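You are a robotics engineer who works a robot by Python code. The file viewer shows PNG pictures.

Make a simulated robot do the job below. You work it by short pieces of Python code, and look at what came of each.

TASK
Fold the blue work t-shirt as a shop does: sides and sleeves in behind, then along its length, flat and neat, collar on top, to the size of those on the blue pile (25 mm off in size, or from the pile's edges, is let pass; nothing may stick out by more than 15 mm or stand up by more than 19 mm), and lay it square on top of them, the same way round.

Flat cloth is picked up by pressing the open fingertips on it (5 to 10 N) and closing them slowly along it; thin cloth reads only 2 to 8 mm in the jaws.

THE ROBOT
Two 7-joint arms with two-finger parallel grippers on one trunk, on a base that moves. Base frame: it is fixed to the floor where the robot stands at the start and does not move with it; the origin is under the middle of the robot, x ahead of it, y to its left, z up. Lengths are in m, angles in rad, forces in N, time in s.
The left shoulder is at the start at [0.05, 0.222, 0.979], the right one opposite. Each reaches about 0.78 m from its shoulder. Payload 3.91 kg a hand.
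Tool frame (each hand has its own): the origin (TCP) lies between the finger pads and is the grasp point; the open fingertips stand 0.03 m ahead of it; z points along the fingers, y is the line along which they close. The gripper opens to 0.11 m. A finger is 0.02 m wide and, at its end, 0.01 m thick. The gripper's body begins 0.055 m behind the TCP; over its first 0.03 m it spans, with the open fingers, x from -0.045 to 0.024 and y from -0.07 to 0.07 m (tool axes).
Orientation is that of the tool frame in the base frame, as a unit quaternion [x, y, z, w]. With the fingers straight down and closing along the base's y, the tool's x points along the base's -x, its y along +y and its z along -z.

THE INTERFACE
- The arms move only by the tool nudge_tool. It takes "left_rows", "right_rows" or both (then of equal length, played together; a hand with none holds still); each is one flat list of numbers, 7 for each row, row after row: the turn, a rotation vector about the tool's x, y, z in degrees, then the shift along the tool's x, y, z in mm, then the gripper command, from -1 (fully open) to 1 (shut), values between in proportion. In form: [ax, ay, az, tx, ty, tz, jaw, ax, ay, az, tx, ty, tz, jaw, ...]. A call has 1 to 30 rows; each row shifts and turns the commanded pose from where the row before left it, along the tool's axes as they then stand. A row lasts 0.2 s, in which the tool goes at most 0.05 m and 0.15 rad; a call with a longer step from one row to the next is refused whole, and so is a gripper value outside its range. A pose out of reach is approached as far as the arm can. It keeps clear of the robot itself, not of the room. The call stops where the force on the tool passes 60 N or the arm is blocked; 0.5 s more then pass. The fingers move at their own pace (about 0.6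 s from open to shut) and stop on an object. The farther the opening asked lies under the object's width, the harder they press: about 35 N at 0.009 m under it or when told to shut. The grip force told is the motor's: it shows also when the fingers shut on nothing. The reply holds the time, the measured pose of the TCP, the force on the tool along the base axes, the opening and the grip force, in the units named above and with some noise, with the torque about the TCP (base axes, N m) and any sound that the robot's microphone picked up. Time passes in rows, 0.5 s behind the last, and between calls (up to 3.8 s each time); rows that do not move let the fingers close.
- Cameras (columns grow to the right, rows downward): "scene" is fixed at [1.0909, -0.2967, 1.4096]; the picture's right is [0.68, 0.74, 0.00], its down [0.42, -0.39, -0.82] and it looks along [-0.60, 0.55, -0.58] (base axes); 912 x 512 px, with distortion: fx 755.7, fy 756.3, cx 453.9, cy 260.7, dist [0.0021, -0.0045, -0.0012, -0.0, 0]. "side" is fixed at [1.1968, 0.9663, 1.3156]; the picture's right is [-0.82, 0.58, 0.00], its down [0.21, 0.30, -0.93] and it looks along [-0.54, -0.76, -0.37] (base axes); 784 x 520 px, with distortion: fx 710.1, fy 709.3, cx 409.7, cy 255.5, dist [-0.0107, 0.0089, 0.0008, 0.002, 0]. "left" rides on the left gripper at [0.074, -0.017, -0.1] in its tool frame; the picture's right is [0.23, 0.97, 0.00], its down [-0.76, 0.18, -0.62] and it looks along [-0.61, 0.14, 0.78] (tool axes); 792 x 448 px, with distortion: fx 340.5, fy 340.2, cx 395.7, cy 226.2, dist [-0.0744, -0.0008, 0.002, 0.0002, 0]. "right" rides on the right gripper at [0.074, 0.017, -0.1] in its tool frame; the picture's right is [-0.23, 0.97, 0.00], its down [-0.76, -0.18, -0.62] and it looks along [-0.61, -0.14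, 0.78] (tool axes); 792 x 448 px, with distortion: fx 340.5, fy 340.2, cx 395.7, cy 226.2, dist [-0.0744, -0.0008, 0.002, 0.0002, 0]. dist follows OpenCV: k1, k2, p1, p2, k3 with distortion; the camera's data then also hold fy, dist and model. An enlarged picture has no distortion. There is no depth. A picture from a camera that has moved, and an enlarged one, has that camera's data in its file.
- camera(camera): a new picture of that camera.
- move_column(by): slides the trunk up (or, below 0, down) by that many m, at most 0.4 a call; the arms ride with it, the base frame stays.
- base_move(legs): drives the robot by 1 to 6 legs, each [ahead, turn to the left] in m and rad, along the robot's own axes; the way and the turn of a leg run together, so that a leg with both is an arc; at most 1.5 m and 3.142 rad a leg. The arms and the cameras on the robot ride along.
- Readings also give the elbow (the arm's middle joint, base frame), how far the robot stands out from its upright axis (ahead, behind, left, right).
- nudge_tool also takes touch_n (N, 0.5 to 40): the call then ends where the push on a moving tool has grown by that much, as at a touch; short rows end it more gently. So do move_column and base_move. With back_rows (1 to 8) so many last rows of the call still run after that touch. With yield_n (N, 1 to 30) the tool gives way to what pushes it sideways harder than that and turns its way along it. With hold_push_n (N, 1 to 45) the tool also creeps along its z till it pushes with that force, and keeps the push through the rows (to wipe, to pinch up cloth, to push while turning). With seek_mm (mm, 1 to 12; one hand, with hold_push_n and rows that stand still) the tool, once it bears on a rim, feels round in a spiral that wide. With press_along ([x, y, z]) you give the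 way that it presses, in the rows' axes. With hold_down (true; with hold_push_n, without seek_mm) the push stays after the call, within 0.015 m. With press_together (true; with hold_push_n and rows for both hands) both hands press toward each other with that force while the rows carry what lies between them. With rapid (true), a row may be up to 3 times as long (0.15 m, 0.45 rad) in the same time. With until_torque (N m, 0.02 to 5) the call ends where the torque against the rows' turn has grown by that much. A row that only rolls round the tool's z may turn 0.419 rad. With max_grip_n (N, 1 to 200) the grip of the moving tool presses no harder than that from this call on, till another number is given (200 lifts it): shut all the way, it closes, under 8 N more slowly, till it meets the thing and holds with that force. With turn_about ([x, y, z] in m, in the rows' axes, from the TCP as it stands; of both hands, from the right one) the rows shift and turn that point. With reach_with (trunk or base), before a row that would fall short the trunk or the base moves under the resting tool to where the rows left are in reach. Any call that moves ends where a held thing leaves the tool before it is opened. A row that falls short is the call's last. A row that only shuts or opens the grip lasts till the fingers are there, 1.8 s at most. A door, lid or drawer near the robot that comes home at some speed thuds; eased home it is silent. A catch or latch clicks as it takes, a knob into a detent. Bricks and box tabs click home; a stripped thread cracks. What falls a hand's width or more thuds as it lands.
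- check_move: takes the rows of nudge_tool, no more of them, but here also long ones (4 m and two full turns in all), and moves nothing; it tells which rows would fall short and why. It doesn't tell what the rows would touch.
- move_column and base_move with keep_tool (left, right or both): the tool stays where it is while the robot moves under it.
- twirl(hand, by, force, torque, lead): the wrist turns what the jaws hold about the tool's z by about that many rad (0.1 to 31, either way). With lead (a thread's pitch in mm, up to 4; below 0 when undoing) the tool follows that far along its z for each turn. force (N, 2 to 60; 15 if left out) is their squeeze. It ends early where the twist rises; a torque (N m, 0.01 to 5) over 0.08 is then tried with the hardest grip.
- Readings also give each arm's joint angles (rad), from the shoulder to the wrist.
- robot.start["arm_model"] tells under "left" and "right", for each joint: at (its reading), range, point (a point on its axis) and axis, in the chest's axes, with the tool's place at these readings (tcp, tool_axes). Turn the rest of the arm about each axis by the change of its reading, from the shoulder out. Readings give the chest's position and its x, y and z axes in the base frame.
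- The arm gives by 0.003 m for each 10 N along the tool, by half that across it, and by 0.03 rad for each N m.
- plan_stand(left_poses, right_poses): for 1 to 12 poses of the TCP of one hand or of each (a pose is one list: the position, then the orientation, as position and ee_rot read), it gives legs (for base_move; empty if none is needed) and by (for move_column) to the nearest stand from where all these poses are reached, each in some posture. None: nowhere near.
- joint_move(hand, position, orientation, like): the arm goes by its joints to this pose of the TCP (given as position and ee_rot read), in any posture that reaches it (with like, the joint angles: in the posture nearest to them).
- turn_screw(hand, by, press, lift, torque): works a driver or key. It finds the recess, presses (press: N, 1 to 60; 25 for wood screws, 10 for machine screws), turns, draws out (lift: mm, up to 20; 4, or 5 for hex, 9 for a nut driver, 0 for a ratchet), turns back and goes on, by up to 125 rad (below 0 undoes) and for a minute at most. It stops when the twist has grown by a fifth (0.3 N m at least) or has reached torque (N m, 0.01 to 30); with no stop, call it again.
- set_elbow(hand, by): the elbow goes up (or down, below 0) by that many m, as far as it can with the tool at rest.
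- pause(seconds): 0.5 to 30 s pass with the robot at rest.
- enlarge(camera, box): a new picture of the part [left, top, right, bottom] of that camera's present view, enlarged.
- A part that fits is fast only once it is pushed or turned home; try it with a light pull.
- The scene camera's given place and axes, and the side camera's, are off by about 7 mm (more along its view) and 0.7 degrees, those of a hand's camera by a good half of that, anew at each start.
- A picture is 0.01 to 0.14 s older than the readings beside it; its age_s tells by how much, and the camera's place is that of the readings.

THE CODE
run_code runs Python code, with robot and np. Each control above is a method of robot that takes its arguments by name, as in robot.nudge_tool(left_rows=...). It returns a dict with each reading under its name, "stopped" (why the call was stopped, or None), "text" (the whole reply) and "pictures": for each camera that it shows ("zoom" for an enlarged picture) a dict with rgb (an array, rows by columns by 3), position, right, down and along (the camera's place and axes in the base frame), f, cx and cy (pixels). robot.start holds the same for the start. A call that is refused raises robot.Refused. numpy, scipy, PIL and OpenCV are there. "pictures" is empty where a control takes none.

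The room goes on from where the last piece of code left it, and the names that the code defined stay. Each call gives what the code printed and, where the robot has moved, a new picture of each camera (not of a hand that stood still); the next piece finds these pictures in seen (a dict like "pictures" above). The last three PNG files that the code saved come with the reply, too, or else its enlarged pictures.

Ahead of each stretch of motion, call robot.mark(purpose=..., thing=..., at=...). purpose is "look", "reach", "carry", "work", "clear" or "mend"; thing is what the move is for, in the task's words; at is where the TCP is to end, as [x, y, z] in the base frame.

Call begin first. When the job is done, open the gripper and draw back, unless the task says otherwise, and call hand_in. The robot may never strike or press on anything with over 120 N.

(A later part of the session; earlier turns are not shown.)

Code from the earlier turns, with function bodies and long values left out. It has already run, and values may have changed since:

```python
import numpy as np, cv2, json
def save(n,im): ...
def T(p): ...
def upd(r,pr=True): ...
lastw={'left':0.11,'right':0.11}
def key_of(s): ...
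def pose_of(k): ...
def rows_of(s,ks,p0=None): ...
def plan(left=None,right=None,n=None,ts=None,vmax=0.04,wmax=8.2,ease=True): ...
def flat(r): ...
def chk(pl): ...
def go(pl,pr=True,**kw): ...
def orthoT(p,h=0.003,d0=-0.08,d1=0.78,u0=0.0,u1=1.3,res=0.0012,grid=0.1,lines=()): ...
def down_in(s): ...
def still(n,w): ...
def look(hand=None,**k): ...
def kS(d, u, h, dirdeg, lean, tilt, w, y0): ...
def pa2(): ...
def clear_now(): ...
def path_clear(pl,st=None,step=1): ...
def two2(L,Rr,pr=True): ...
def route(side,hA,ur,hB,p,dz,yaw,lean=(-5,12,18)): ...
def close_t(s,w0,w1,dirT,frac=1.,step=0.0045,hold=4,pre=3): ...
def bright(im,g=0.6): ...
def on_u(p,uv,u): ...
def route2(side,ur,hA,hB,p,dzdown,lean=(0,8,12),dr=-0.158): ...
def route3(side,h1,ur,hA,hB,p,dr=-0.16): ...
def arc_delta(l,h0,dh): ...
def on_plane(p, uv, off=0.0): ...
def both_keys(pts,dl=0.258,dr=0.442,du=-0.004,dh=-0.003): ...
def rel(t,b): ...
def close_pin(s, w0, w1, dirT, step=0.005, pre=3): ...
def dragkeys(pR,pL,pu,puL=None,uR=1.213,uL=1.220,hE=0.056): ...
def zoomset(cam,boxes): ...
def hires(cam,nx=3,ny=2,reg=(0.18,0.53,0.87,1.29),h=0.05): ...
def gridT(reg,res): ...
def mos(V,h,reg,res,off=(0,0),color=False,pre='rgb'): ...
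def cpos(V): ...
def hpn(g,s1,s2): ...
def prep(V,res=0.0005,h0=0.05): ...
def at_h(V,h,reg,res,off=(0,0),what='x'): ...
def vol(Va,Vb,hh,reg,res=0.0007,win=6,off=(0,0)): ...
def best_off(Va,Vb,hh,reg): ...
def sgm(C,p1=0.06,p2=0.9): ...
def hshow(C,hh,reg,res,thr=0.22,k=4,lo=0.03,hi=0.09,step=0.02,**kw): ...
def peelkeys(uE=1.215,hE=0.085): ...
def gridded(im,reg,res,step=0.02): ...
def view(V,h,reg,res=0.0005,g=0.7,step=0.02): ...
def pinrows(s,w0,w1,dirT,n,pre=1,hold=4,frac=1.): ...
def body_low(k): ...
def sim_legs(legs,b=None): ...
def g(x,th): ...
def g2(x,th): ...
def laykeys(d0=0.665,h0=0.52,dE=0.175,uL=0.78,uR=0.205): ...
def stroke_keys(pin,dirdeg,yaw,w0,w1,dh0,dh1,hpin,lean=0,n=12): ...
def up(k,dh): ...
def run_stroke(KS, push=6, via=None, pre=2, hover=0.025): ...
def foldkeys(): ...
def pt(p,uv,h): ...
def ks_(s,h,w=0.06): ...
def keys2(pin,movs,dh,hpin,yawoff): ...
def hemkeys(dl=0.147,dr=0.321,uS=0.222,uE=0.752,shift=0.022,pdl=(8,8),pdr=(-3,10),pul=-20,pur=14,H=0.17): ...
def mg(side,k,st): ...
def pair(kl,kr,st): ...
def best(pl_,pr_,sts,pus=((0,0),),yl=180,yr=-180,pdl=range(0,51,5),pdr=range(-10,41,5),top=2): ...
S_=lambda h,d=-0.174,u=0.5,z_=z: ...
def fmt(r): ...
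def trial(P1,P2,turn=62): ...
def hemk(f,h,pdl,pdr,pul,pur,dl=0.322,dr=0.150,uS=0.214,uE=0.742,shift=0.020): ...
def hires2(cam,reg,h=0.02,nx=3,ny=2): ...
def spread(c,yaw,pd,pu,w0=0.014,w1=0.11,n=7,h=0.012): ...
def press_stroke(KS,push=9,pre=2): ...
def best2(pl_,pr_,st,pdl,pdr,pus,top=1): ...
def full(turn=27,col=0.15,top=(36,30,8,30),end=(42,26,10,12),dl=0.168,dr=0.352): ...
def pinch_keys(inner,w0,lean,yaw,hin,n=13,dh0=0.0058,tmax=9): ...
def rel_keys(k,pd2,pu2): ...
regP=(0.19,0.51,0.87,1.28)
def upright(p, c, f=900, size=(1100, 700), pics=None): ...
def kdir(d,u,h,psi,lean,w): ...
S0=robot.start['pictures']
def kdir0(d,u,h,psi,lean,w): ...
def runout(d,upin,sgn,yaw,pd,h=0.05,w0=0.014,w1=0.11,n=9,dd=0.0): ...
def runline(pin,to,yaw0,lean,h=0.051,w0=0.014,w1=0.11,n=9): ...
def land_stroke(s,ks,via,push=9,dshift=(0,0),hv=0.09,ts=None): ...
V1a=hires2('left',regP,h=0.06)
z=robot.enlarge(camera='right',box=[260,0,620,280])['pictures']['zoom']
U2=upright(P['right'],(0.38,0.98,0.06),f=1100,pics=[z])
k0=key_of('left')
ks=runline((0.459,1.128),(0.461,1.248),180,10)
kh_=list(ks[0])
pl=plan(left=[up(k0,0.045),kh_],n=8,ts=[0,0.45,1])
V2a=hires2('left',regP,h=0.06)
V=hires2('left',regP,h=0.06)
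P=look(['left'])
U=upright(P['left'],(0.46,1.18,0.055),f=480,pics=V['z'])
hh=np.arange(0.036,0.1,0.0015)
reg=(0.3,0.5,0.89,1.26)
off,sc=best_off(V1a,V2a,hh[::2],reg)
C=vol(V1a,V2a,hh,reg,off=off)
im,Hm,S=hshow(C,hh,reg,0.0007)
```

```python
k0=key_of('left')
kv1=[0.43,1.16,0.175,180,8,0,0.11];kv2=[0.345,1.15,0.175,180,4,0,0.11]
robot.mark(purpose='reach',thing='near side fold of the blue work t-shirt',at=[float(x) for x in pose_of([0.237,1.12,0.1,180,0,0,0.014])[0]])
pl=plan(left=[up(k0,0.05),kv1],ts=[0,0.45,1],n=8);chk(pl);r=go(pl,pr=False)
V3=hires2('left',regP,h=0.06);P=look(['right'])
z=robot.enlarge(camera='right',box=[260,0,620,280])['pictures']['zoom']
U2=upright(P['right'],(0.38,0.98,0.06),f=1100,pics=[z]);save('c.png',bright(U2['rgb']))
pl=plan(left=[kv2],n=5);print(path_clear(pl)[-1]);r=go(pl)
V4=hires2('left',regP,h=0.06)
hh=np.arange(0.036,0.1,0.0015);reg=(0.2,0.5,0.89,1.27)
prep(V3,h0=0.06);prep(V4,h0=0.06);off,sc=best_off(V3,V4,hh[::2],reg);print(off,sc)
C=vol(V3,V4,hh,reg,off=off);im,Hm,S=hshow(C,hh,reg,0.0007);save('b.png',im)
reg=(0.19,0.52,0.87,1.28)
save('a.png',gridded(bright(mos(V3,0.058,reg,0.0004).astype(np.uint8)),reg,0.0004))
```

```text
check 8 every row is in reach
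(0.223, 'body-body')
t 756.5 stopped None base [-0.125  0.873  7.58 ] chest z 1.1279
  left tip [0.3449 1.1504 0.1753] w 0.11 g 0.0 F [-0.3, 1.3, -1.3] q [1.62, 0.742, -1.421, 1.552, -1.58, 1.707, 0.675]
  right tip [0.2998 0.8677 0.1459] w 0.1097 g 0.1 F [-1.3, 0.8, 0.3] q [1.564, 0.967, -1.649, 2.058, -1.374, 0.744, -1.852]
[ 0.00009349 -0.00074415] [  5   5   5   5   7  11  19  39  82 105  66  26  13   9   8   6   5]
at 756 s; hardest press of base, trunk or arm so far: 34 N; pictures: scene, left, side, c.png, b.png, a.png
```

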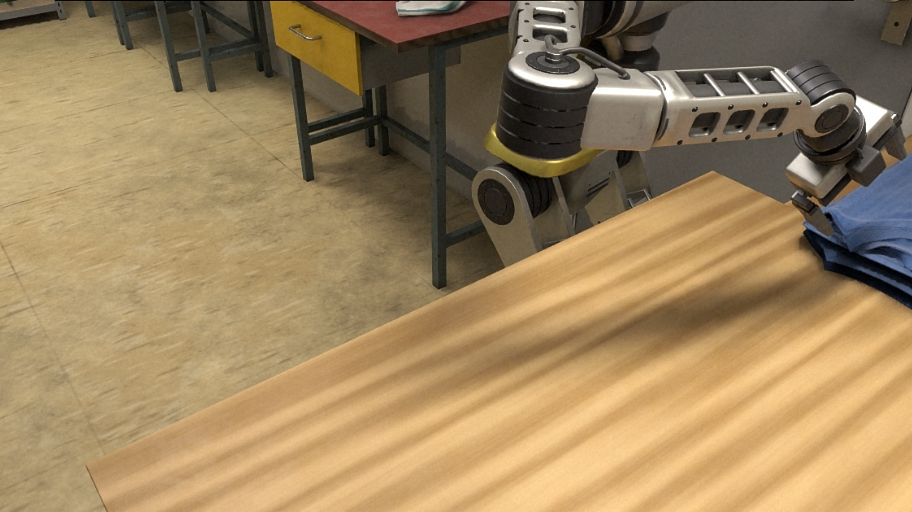

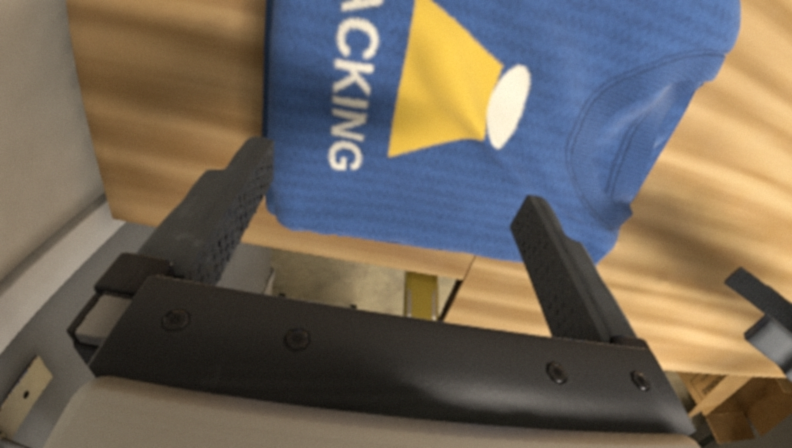

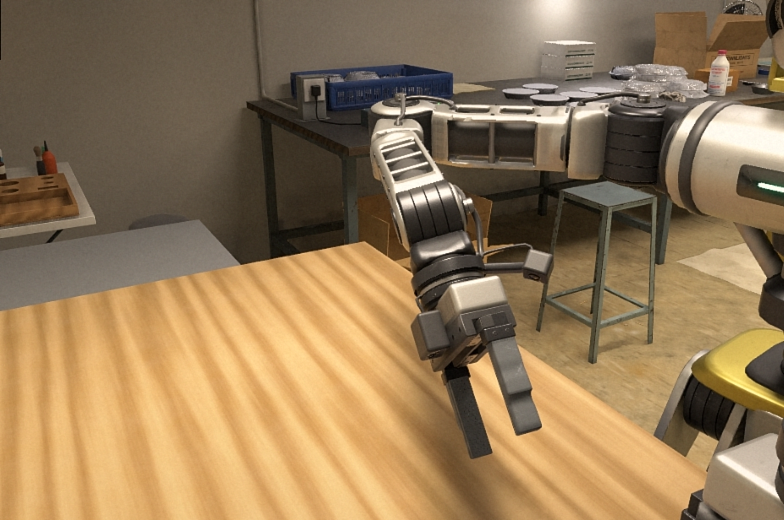

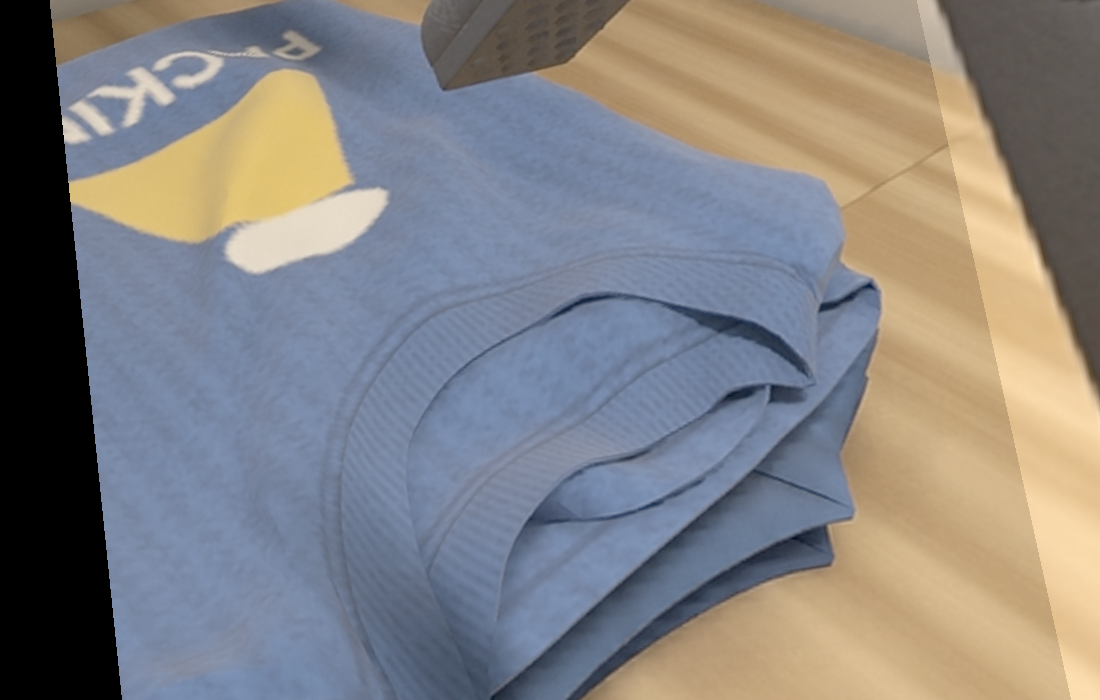

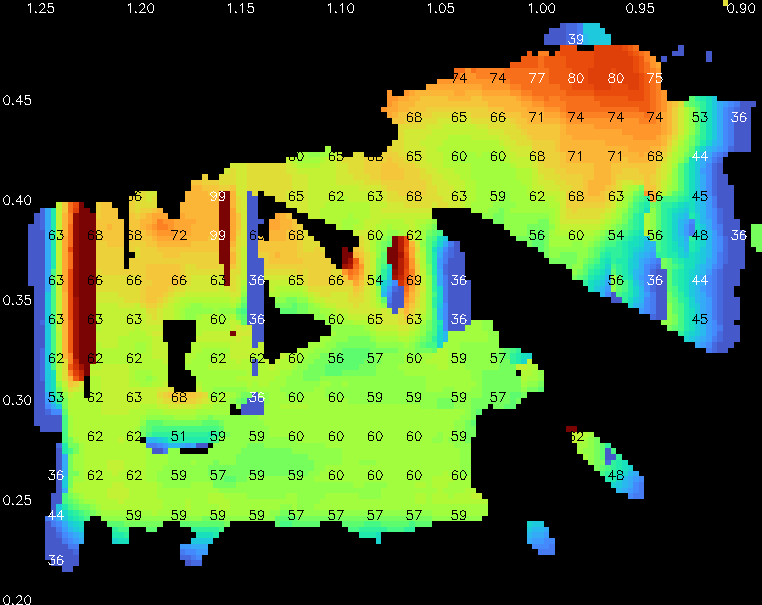

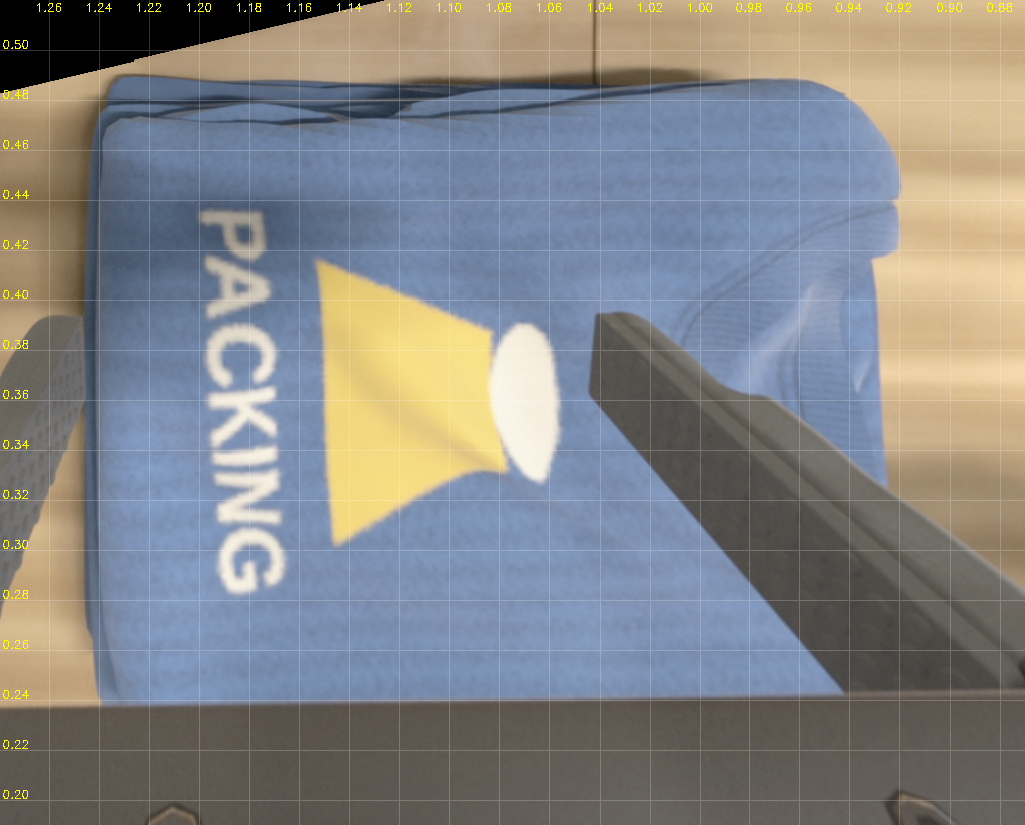

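```python
for k in ['Q4','D4','E0','F0','RG']:
    v=globals().get(k);print(k,type(v),np.round(v,3) if isinstance(v,(np.ndarray,list,tuple)) and np.size(v)<40 else '')
ims=[]
names=['zd14','zd','zdK','z2o']
for nme in names:
    p=globals()[nme];im=cv2.resize(bright(p['rgb']),(600,400));cv2.putText(im,nme,(5,20),0,0.7,(255,0,0),2);ims.append(im)
save('a.png',np.vstack([np.hstack(ims[:2]),np.hstack(ims[2:])]))
save('b.png',bright(orthoT(S0['side'],0.004,-0.05,0.75,0.0,1.0,res=0.001,grid=0.05)))
L_=[]
for k,v in list(globals().items()):
    try:
        if isinstance(v,dict):
            if 'base' in v and isinstance(v['base'],dict): c=T(np.array(v['base']['position']));L_.append((k,'V',c))
            elif 'rgb' in v: c=T(np.array(v['position']));L_.append((k,'p',c))
            else:
                for kk in ('scene',):
                    if kk in v and isinstance(v[kk],dict): L_.append((k,'S',np.zeros(3)))
    except Exception as e: pass
print([k for k,t,c in L_ if t=='S']);print([(k,c.round(2).tolist()) for k,t,c in L_ if t=='V'])
```

```text
Q4 <class 'numpy.ndarray'> 
D4 <class 'numpy.ndarray'> 
E0 <class 'numpy.ndarray'> [ 0.02   0.    -0.298]
F0 <class 'numpy.ndarray'> [-0.02   0.    -0.288]
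RG <class 'numpy.ndarray'> [[-1.152  2.967]
 [-0.401  2.566]
 [-2.566  2.566]
 [ 0.035  2.513]
 [-2.862  2.862]
 [-2.007  2.007]
 [-3.002  3.002]]
['seen', 'P0', 'P1', 'P3', 'P4', 'P5', 'P6', 'P7_', 'P8', 'P9', 'P10', 'P11', 'P12', 'P13', 'P14', 'P15', 'P16', 'P17', 'P18', 'P19', 'P20', 'P21', 'P22', 'P23', 'P24', 'P', 'Q1', 'Q2', 'Q3', 'PQ4', 'PB', 'PC', 'PD', 'PE', 'PF', 'PG', 'PH', 'PI', 'PJ', 'PK', 'PM', 'PN', 'PO', 'PP', 'PQ', 'PS', 'PU', 'PV', 'PW', 'PX', 'PY', 'PZ', 'PA2', 'PB2', 'S0', 'PC2', 'PD2', 'PE2', 'PF2', 'PG2', 'PH2', 'PI2', 'PJ2', 'PK2', 'PL2', 'PM2', 'PN2', 'PO2', 'PP2', 'PQ2', 'PS2', 'PT2', 'PU2', 'PV2', 'VV', 'P0_', 'Pa']
[('VL1', [0.18, 1.23, 0.29]), ('VR1', [0.38, 1.09, 0.3]), ('VR2', [0.27, 1.01, 0.3]), ('V', [0.51, 1.2, 0.19]), ('VL3', [0.2, 1.17, 0.35]), ('VR3', [0.45, 1.11, 0.34]), ('VL4', [0.2, 1.26, 0.25]), ('VR4', [0.47, 0.9, 0.26]), ('V1', [0.4, 1.06, 0.36]), ('VS', [0.63, -0.0, 0.61]), ('VL', [0.33, 1.31, 0.16]), ('Va', [0.45, 1.0, 0.28]), ('Vb', [0.53, 0.85, 0.18]), ('Vc', [0.49, 0.77, 0.14]), ('Vd', [0.4, 1.03, 0.35]), ('VLn', [0.33, 1.31, 0.16]), ('Ve', [0.29, 1.02, 0.33]), ('Vf', [0.13, 0.86, 0.24]), ('Vg', [0.17, 0.8, 0.18]), ('Vh', [0.17, 1.06, 0.22]), ('VL_a', [0.51, 1.07, 0.27]), ('VR_a', [0.22, 0.8, 0.25]), ('V1a', [0.5, 1.07, 0.24]), ('V2a', [0.5, 1.16, 0.24]), ('V3', [0.48, 1.18, 0.31]), ('V4', [0.41, 1.17, 0.31])]
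at 756 s; hardest press of base, trunk or arm so far: 34 N; pictures: a.png, b.png
```

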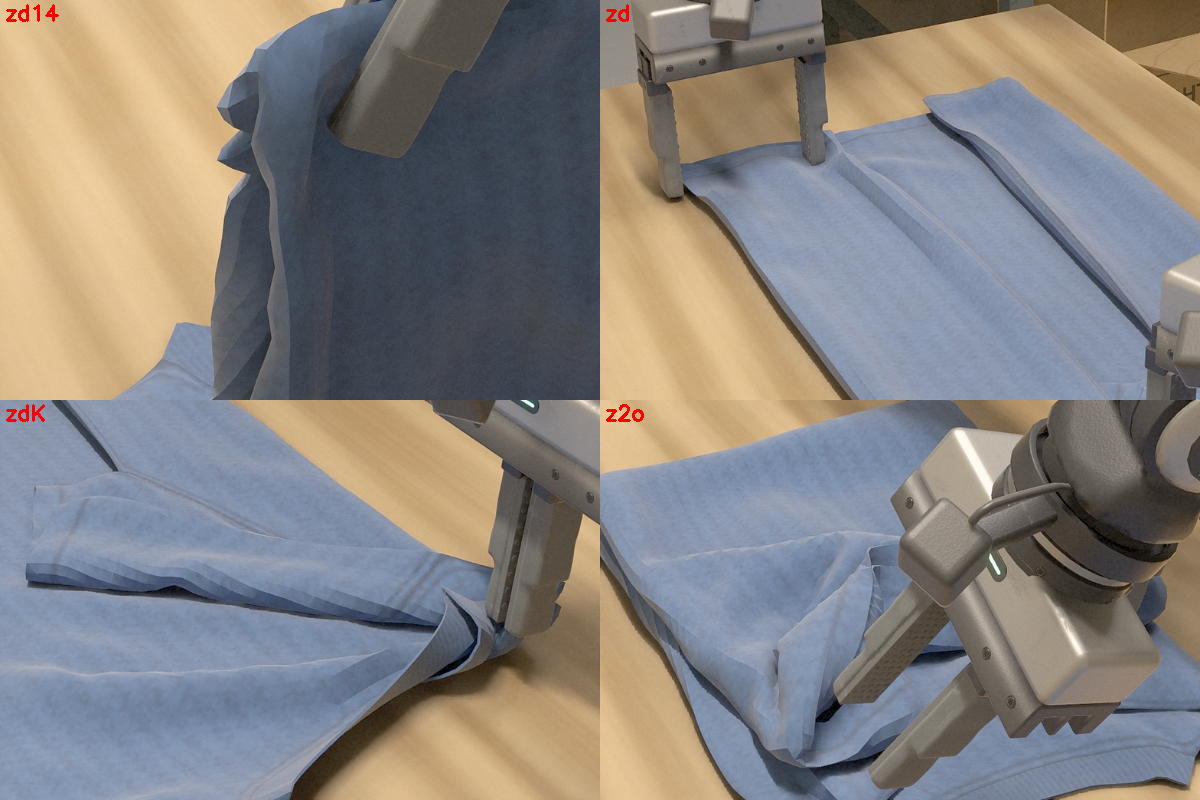

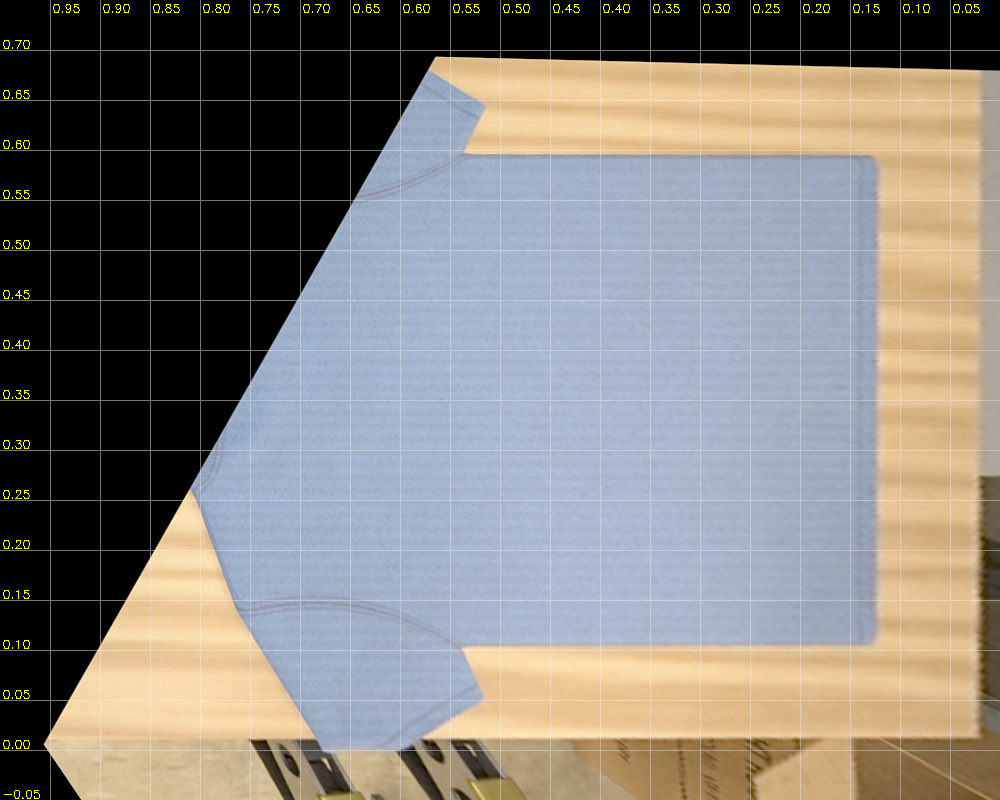

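```python
reg=(0.1,0.55,0.25,0.9)
ims=[]
for nme in ['PO2','PP2','PQ2','PS2','PT2','PU2','PV2','VV']:
    try:
        p=globals()[nme]['scene'];p=p.get('base',p)
        im=gridded(bright(orthoT(p,0.015,*reg,res=0.0016,grid=0)),reg,0.0016,0.05);cv2.putText(im,nme,(40,40),0,0.7,(255,0,0),2);ims.append(im)
    except Exception as e: print(nme,e)
while len(ims)%3: ims.append(ims[-1]*0)
save('a.png',np.vstack([np.hstack(ims[i:i+3]) for i in range(0,len(ims),3)]))
```

```text
at 756 s; hardest press of base, trunk or arm so far: 34 N; pictures: a.png
```

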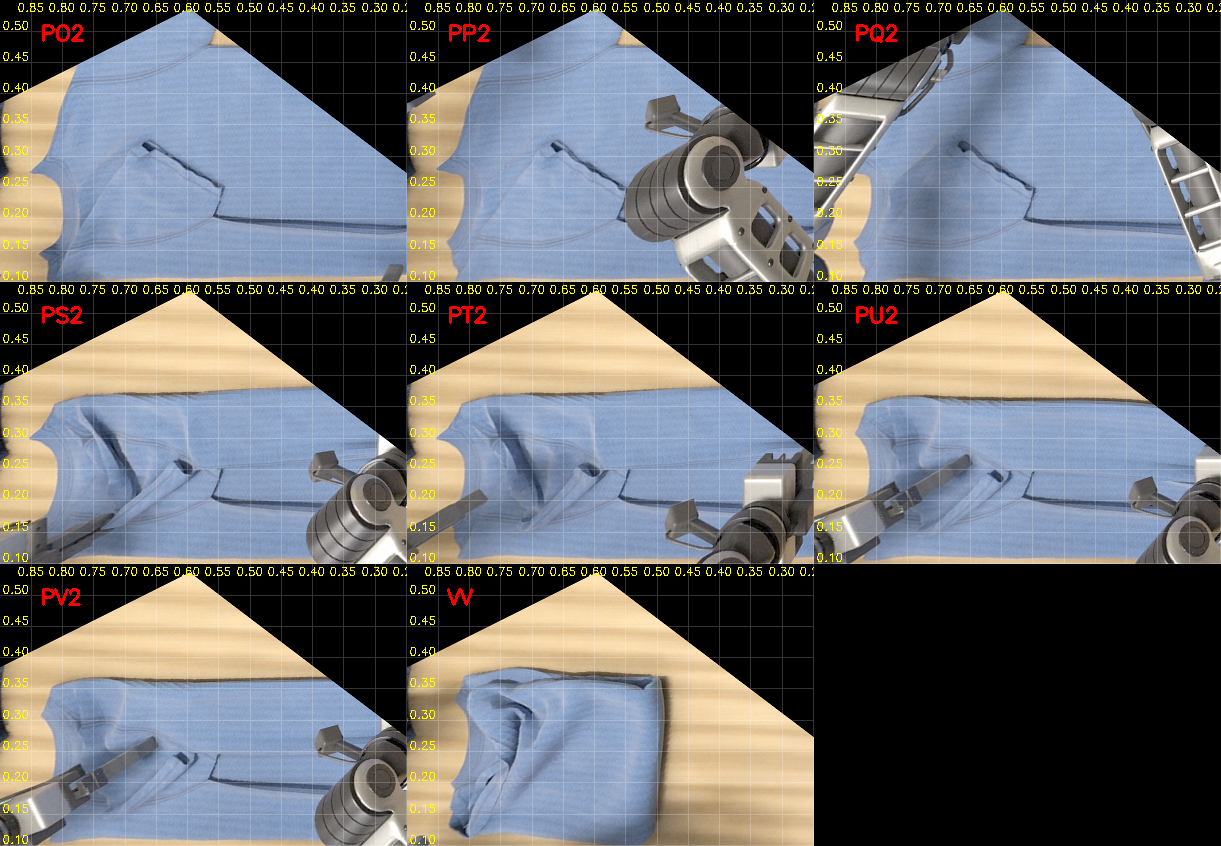

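```python
ks=spread((0.397,1.222),270,0,0,n=9,h=0.052)
kpa=kdir0(0.335,0.872,0.066,0,57,0.036)
pl=plan(left=[up(ks[0],0.045)],right=[kpa]);chk(pl);o=path_clear(pl);print(o[:6],o[-1],body_low(kpa))
robot.mark(purpose='reach',thing='cross fold of the blue work t-shirt',at=[float(x) for x in pose_of(ks[0])[0]])
r=go(pl)
print('elbow',T(np.array(r['left']['elbow'])) if 'left' in r and 'elbow' in r['left'] else [k for k in r.keys()])
V5=hires2('left',regP,h=0.06)
reg=(0.19,0.52,1.1,1.29)
save('a.png',gridded(bright(mos(V5,0.056,reg,0.0004).astype(np.uint8)),reg,0.0004))
P=look(['right'])
z=robot.enlarge(camera='right',box=[240,40,560,300])['pictures']['zoom']
Ug_=upright(P['right'],(0.35,0.93,0.05),f=1100,pics=[z]);save('b.png',bright(Ug_['rgb']))
zs=robot.enlarge(camera='scene',box=[790,190,912,320])['pictures']['zoom']
save('c.png',bright(zs['rgb']))
```

```text
check 15 every row is in reach
('margins', 0.58, 0.5, 'D', np.float64(0.517), np.float64(0.408)) (0.227, 'body-body') [0.38  0.763 0.054]
t 760.0 stopped None base [-0.125  0.873  7.58 ] chest z 1.1279
  left tip [0.3976 1.2215 0.0971] w 0.0136 g 0.2 F [-1.4, 0.8, -0.6] q [1.485, 0.648, -1.443, 1.105, -1.665, 1.607, 1.888]
  right tip [0.3342 0.8717 0.0664] w 0.0357 g 0.1 F [-1.6, 2.3, 1.0] q [1.148, 0.895, -1.473, 1.728, -1.007, 0.674, -2.66]
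elbow ['stopped', 'text', 'time_s', 'left_position', 'left_ee_rot', 'left_contact_force', 'left_moment', 'left_gripper_width', 'left_grasp_force', 'left_joint angles', 'left_elbow', 'right_position', 'right_ee_rot', 'right_contact_force', 'right_moment', 'right_gripper_width', 'right_grasp_force', 'right_joint angles', 'right_elbow', "left joints allow a turn about the tool's z of", "right joints allow a turn about the tool's z of", 'trunk travel left (down, up)', 'robot x, y, heading', 'stands out', 'chest position', 'chest axes', 'hardest press of base, trunk or arm so far', 'stops so far', 'pictures']
at 760 s; hardest press of base, trunk or arm so far: 34 N; pictures: scene, right, left, side, a.png, b.png, c.png
```

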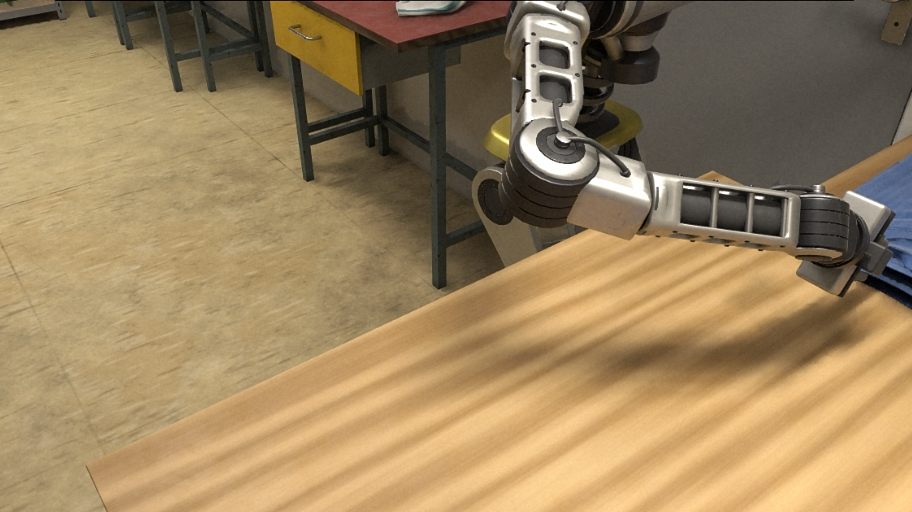

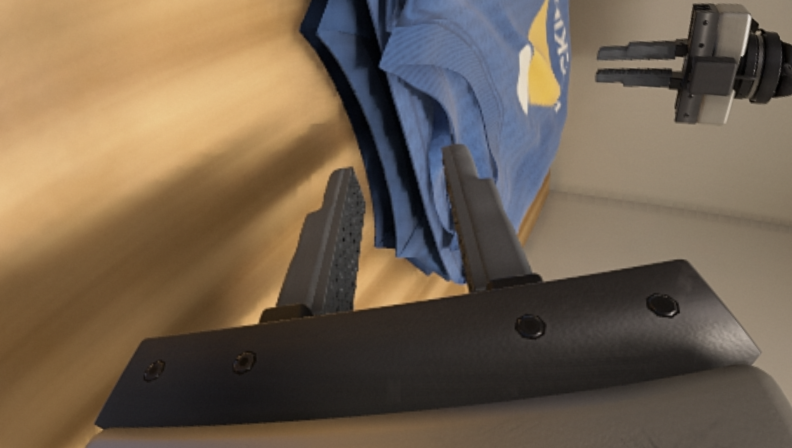

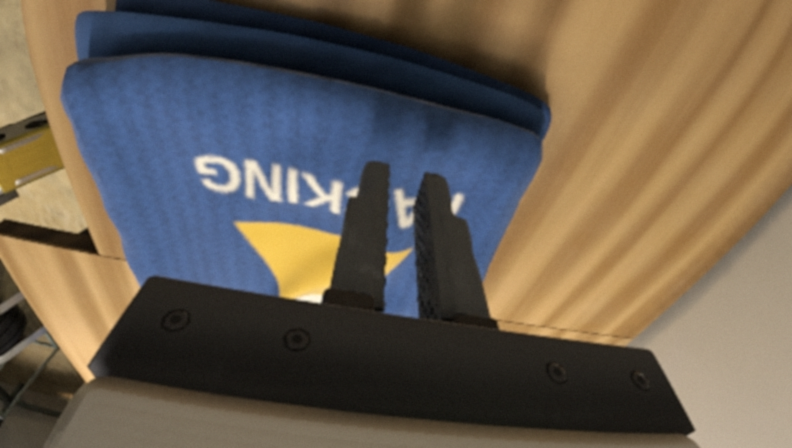

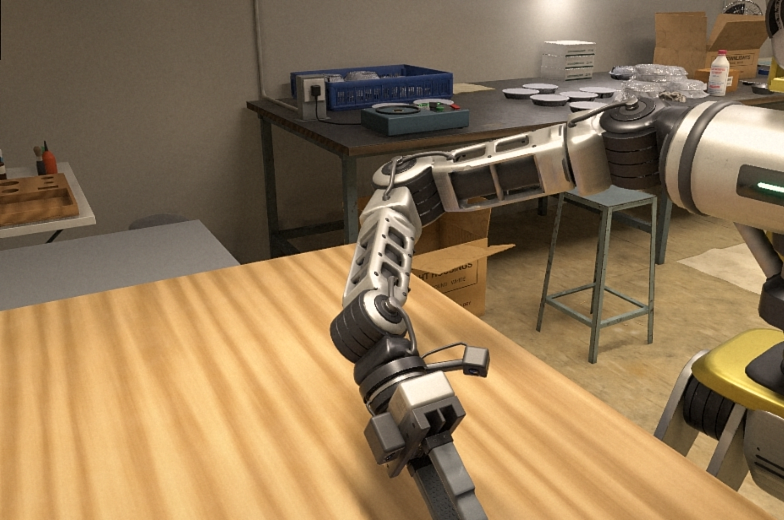

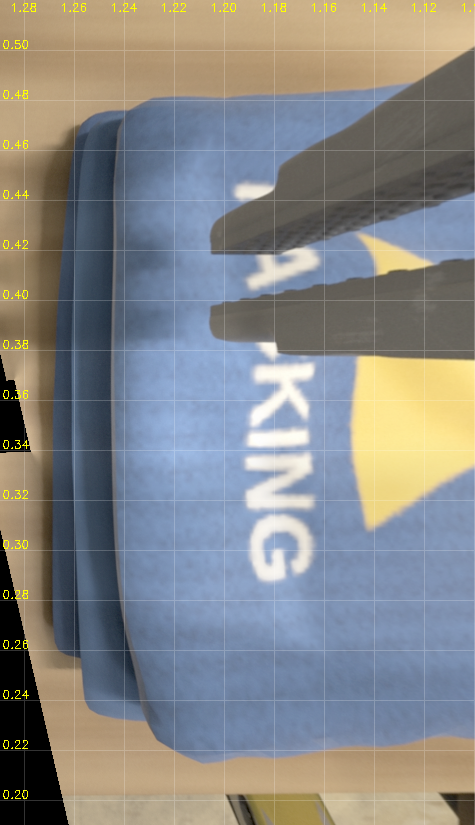

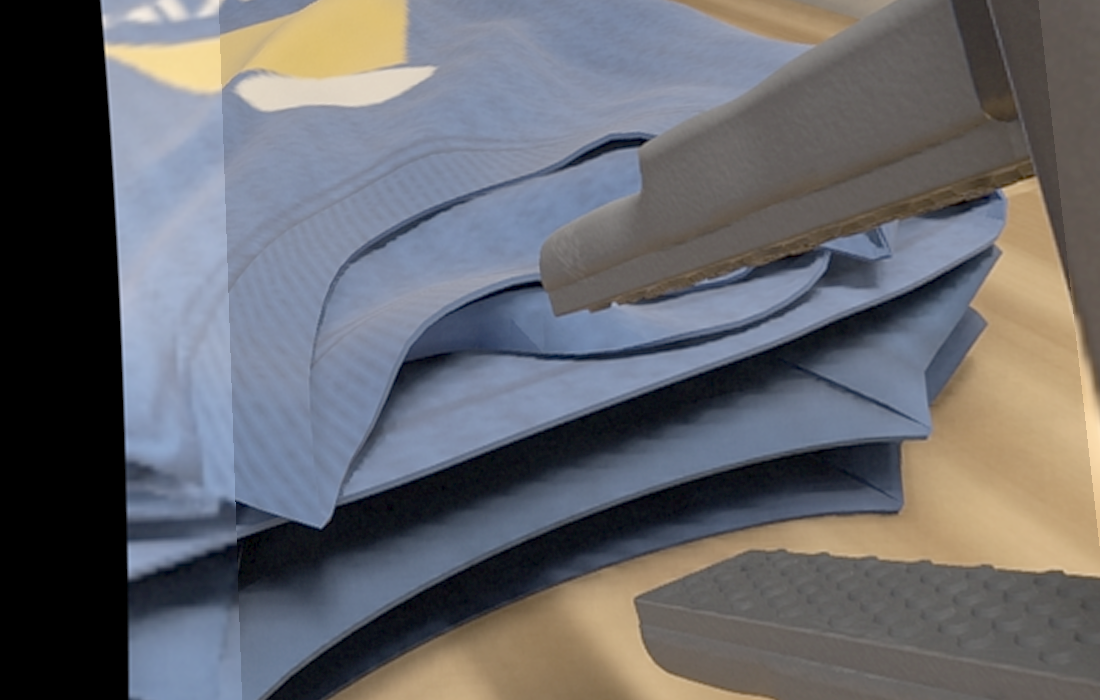

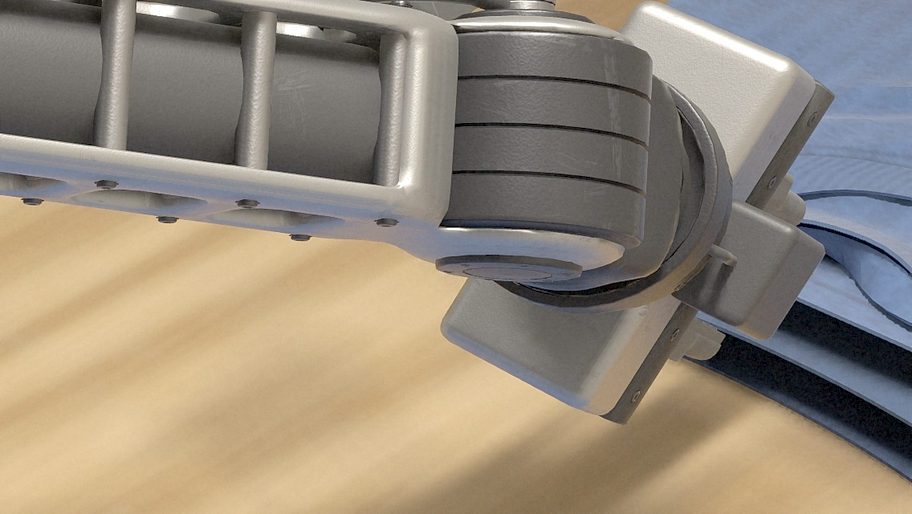

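```python
print('elbow',T(np.array(r['left_elbow'])))
for nm,uv,hs_ in [('hem1',(430,472),(0.04,0.044,0.048)),('hem2',(545,428),(0.04,0.044,0.048)),('hem3',(700,371),(0.04,0.044,0.048)),('hem far',(990,245),(0.04,0.045,0.05)),('pile lip',(450,578),(0.02,0.025,0.03,0.035)),('pile lip2',(600,510),(0.02,0.025,0.03,0.035)),('pile tip',(928,436),(0.02,0.025,0.03)),('flap edge',(560,356),(0.046,0.05)),('back band',(470,300),(0.056,0.06,0.064)),('near tip',(322,528),(0.044,0.048,0.052))]:
    print(nm,[tuple(round(float(x),3) for x in pt(Ug_,uv,h)) for h in hs_])
# scene rays of the same edges
for nm,uv,hs_ in [('hem',(850,298),(0.04,0.044,0.048)),('pile lip',(850,385),(0.02,0.025,0.03,0.035))]:
    print('scene',nm,[tuple(round(float(x),3) for x in pt(zs,uv,h)) for h in hs_])
```

```text
elbow [0.11799638 1.29309439 0.308     ]
hem1 [(0.319, 0.918, 0.04), (0.317, 0.913, 0.044), (0.315, 0.908, 0.048)]
hem2 [(0.344, 0.92, 0.04), (0.341, 0.915, 0.044), (0.338, 0.91, 0.048)]
hem3 [(0.381, 0.923, 0.04), (0.377, 0.918, 0.044), (0.372, 0.912, 0.048)]
hem far [(0.481, 0.938, 0.04), (0.471, 0.931, 0.045), (0.461, 0.923, 0.05)]
pile lip [(0.32, 0.913, 0.02), (0.318, 0.907, 0.025), (0.315, 0.902, 0.03), (0.313, 0.897, 0.035)]
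pile lip2 [(0.353, 0.916, 0.02), (0.35, 0.911, 0.025), (0.346, 0.905, 0.03), (0.343, 0.9, 0.035)]
pile tip [(0.428, 0.904, 0.02), (0.422, 0.899, 0.025), (0.416, 0.894, 0.03)]
flap edge [(0.354, 0.933, 0.046), (0.35, 0.927, 0.05)]
back band [(0.341, 0.946, 0.056), (0.338, 0.938, 0.06), (0.334, 0.931, 0.064)]
near tip [(0.297, 0.907, 0.044), (0.295, 0.902, 0.048), (0.294, 0.897, 0.052)]
scene hem [(0.345, 0.933, 0.04), (0.347, 0.927, 0.044), (0.349, 0.92, 0.048)]
scene pile lip [(0.359, 0.918, 0.02), (0.362, 0.91, 0.025), (0.364, 0.903, 0.03), (0.366, 0.895, 0.035)]
at 760 s; hardest press of base, trunk or arm so far: 34 N; pictures: none, as the robot has not moved
```

```python
ks=spread((0.397,1.227),270,0,0,n=9,h=0.052)
robot.mark(purpose='work',thing='cross fold of the blue work t-shirt',at=[float(x) for x in pose_of(ks[-1])[0]])
pl=plan(left=[ks[0]],n=5);r=go(pl,pr=False)
rows=still(2,ks[0][6])+flat(rows_of('left',ks[1:],pose_of(ks[0])))+still(2,0.11)
r=robot.nudge_tool(left_rows=rows,hold_push_n=9,press_along=down_in('left'),hold_down=True);lastw['left']=0.11;upd(r)
k1=kdir0(0.348,0.905,0.0445,0,62,0.018);k2=kdir0(0.348,0.936,0.0450,0,62,0.018)
pl=plan(right=[k1,k2],n=10,ts=[0,0.5,1]);chk(pl);o=path_clear(pl);print(o[:6],o[-1],body_low(k2))
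robot.mark(purpose='reach',thing='hem of the blue work t-shirt',at=[float(x) for x in pose_of(k2)[0]])
r=go(pl)
P=look(['right','left'])
z=robot.enlarge(camera='right',box=[240,40,560,300])['pictures']['zoom']
U=upright(P['right'],(0.35,0.93,0.05),f=1000,pics=[z]);save('b.png',bright(U['rgb']))
V5=hires2('left',regP,h=0.06)
reg=(0.19,0.52,1.1,1.29)
save('a.png',gridded(bright(mos(V5,0.053,reg,0.0004).astype(np.uint8)),reg,0.0004))
```

```text
t 765.9 stopped None base [-0.125  0.873  7.58 ] chest z 1.1279
  left tip [0.3967 1.2263 0.0455] w 0.1091 g 0.0 F [-5.3, 1.6, 8.9] q [1.415, 0.651, -1.503, 1.086, -1.67, 1.48, 1.88]
  right tip [0.3336 0.8715 0.0671] w 0.0357 g 0.1 F [-1.6, 2.3, 1.1] q [1.148, 0.895, -1.475, 1.73, -1.009, 0.672, -2.66]
check 10 every row is in reach
('margins', 0.66, 0.4, 'D', np.float64(0.518), np.float64(0.441)) (0.26, 'body-fing') [0.393 0.828 0.023]
t 768.4 stopped None base [-0.125  0.873  7.58 ] chest z 1.1284
  left tip [0.3984 1.2287 0.0417] w 0.11 g 0.0 F [0.9, 6.4, 7.0] q [1.408, 0.646, -1.504, 1.073, -1.679, 1.47, 1.88]
  right tip [0.3497 0.9329 0.0464] w 0.0195 g 0.1 F [-4.7, -4.5, 6.3] q [1.08, 0.696, -1.457, 1.557, -0.955, 0.599, -2.758]
at 770 s; hardest press of base, trunk or arm so far: 34 N; pictures: scene, right, left, side, b.png, a.png
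```

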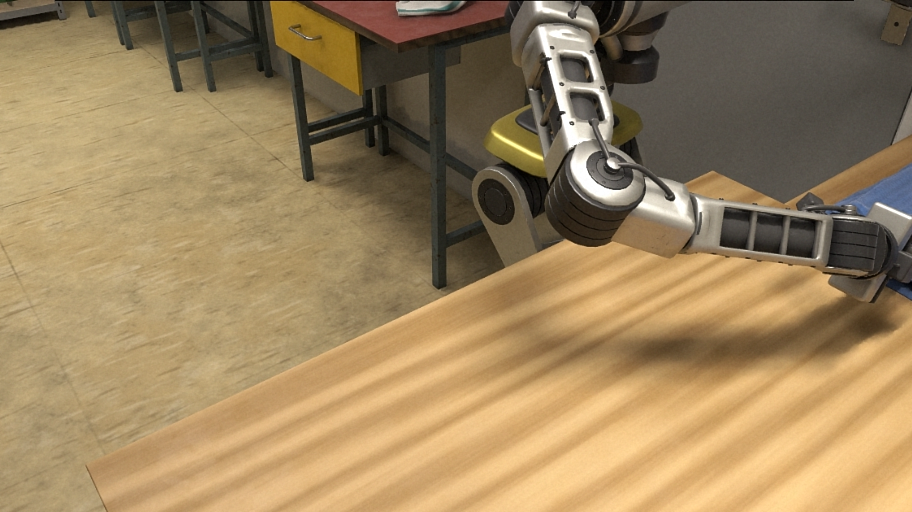

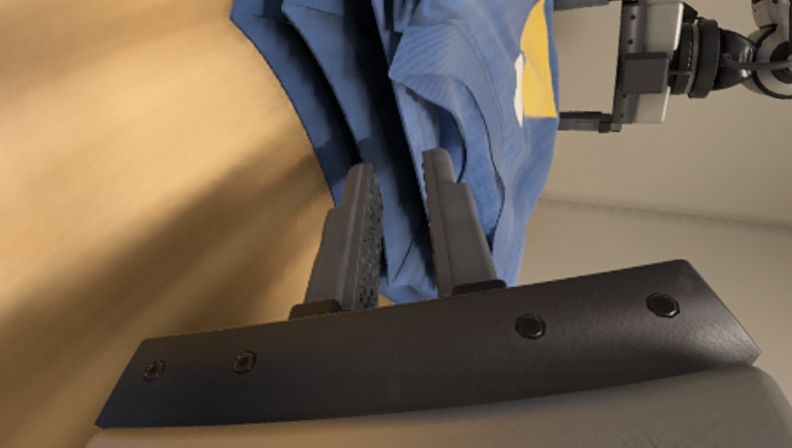

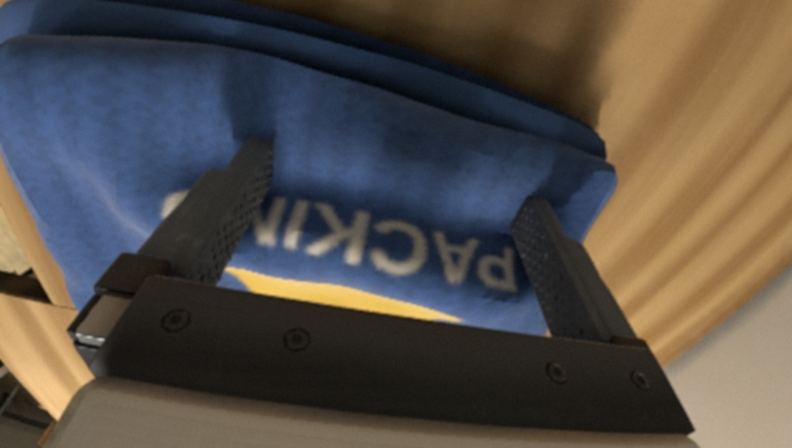

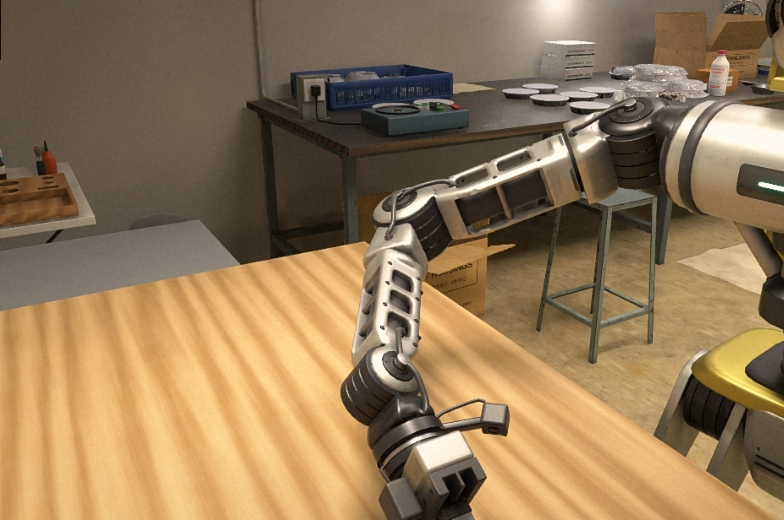

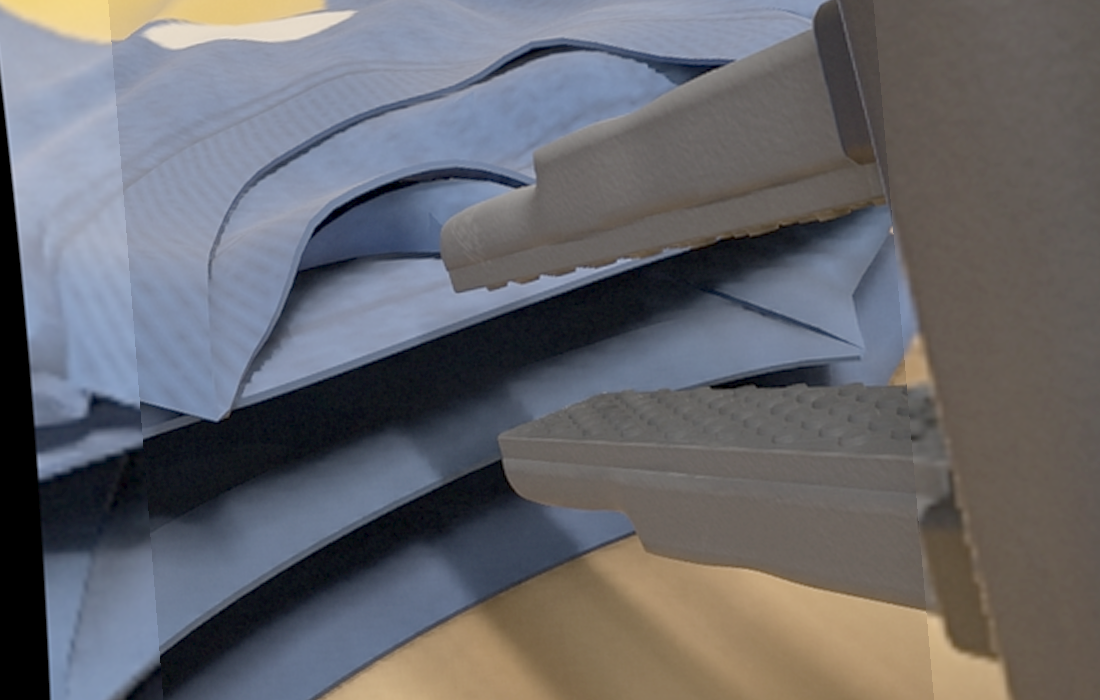

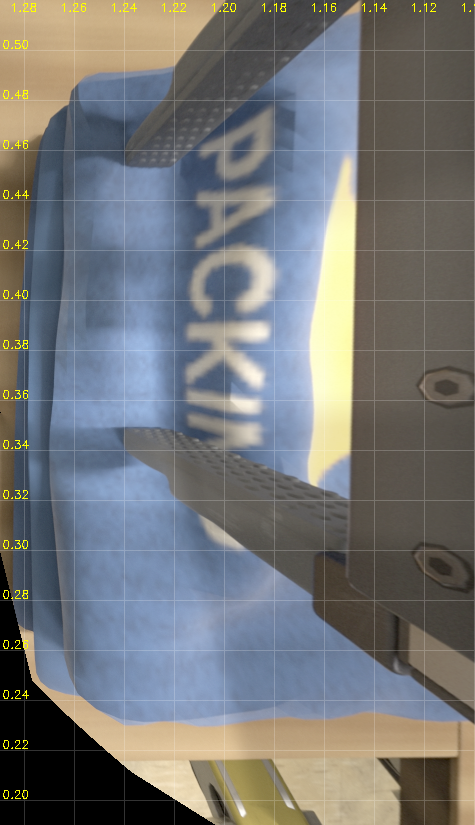

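```python
print(r['text'][:1500])
for nm,uv,hs_ in [('pile far tip',(862,352),(0.02,0.023,0.026)),('near tip',(222,421),(0.044,0.048,0.052)),('hem',(450,340),(0.04,0.044))]:
    print(nm,[tuple(round(float(x),3) for x in pt(U,uv,h)) for h in hs_])
print('before far tip',[tuple(round(float(x),3) for x in pt(Ug_,(928,436),h)) for h in (0.02,0.023,0.026)])
reg=(0.19,0.52,1.15,1.32)
Vl=V5
save('a.png',np.hstack([gridded(bright(mos(V5,h,reg,0.0005).astype(np.uint8)),reg,0.0005) for h in (0.012,0.03,0.046)]))
z=robot.enlarge(camera='right',box=[200,0,560,300])['pictures']['zoom']
save('b.png',bright(z['rgb']))
print(T(np.array(P['left']['position'])),T(np.array(P['right']['position'])))
```

```text
time_s: 768.4
left_position: [0.9776, 0.9531, 0.8727]
left_ee_rot: [0.736, 0.677, 0.007, 0.003]
left_contact_force: [0.9, 6.4, 7.0]
left_still pressing with: 9
left_moment: [-0.06, -0.29, 0.1]
left_gripper_width: 0.11
left_grasp_force: 0.0
left_joint angles: [1.408, 0.646, -1.504, 1.073, -1.679, 1.47, 1.88]
left_elbow: [0.703, 1.044, 1.089]
right_position: [0.899, 0.637, 0.8615]
right_ee_rot: [0.04, 0.857, 0.514, 0.023]
right_contact_force: [-4.7, -4.5, 6.3]
right_moment: [-0.55, -0.07, 0.08]
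right_gripper_width: 0.0195
right_grasp_force: 0.1
right_joint angles: [1.08, 0.696, -1.457, 1.557, -0.955, 0.599, -2.758]
right_elbow: [0.699, 0.26, 1.017]
right joints allow a turn about the tool's z of: [6.283, -0.349]
trunk travel left (down, up): [-0.37, 0.113]
robot x, y, heading: [0.423, 0.6494, 0.037]
stands out: [0.64, 0.29, 0.45, 0.46]
chest position: [0.4197, 0.6471, 1.1284]
chest axes: [[0.9993, 0.0365, 0.0013], [-0.0365, 0.9993, 0.0007], [-0.0012, -0.0007, 1.0]]
hardest press of base, trunk or arm so far: 34 N
stops so far: 3
pile far tip [(0.432, 0.934, 0.02), (0.428, 0.931, 0.023), (0.423, 0.928, 0.026)]
near tip [(0.307, 0.949, 0.044), (0.305, 0.943, 0.048), (0.304, 0.937, 0.052)]
hem [(0.348, 0.957, 0.04), (0.345, 0.951, 0.044)]
before far tip [(0.428, 0.904, 0.02), (0.425, 0.901, 0.023), (0.421, 0.898, 0.026)]
[0.37765623 1.30274502 0.1719    ] [0.27598993 0.82671156 0.1229    ]
at 774 s; hardest press of base, trunk or arm so far: 34 N; pictures: a.png, b.png
```

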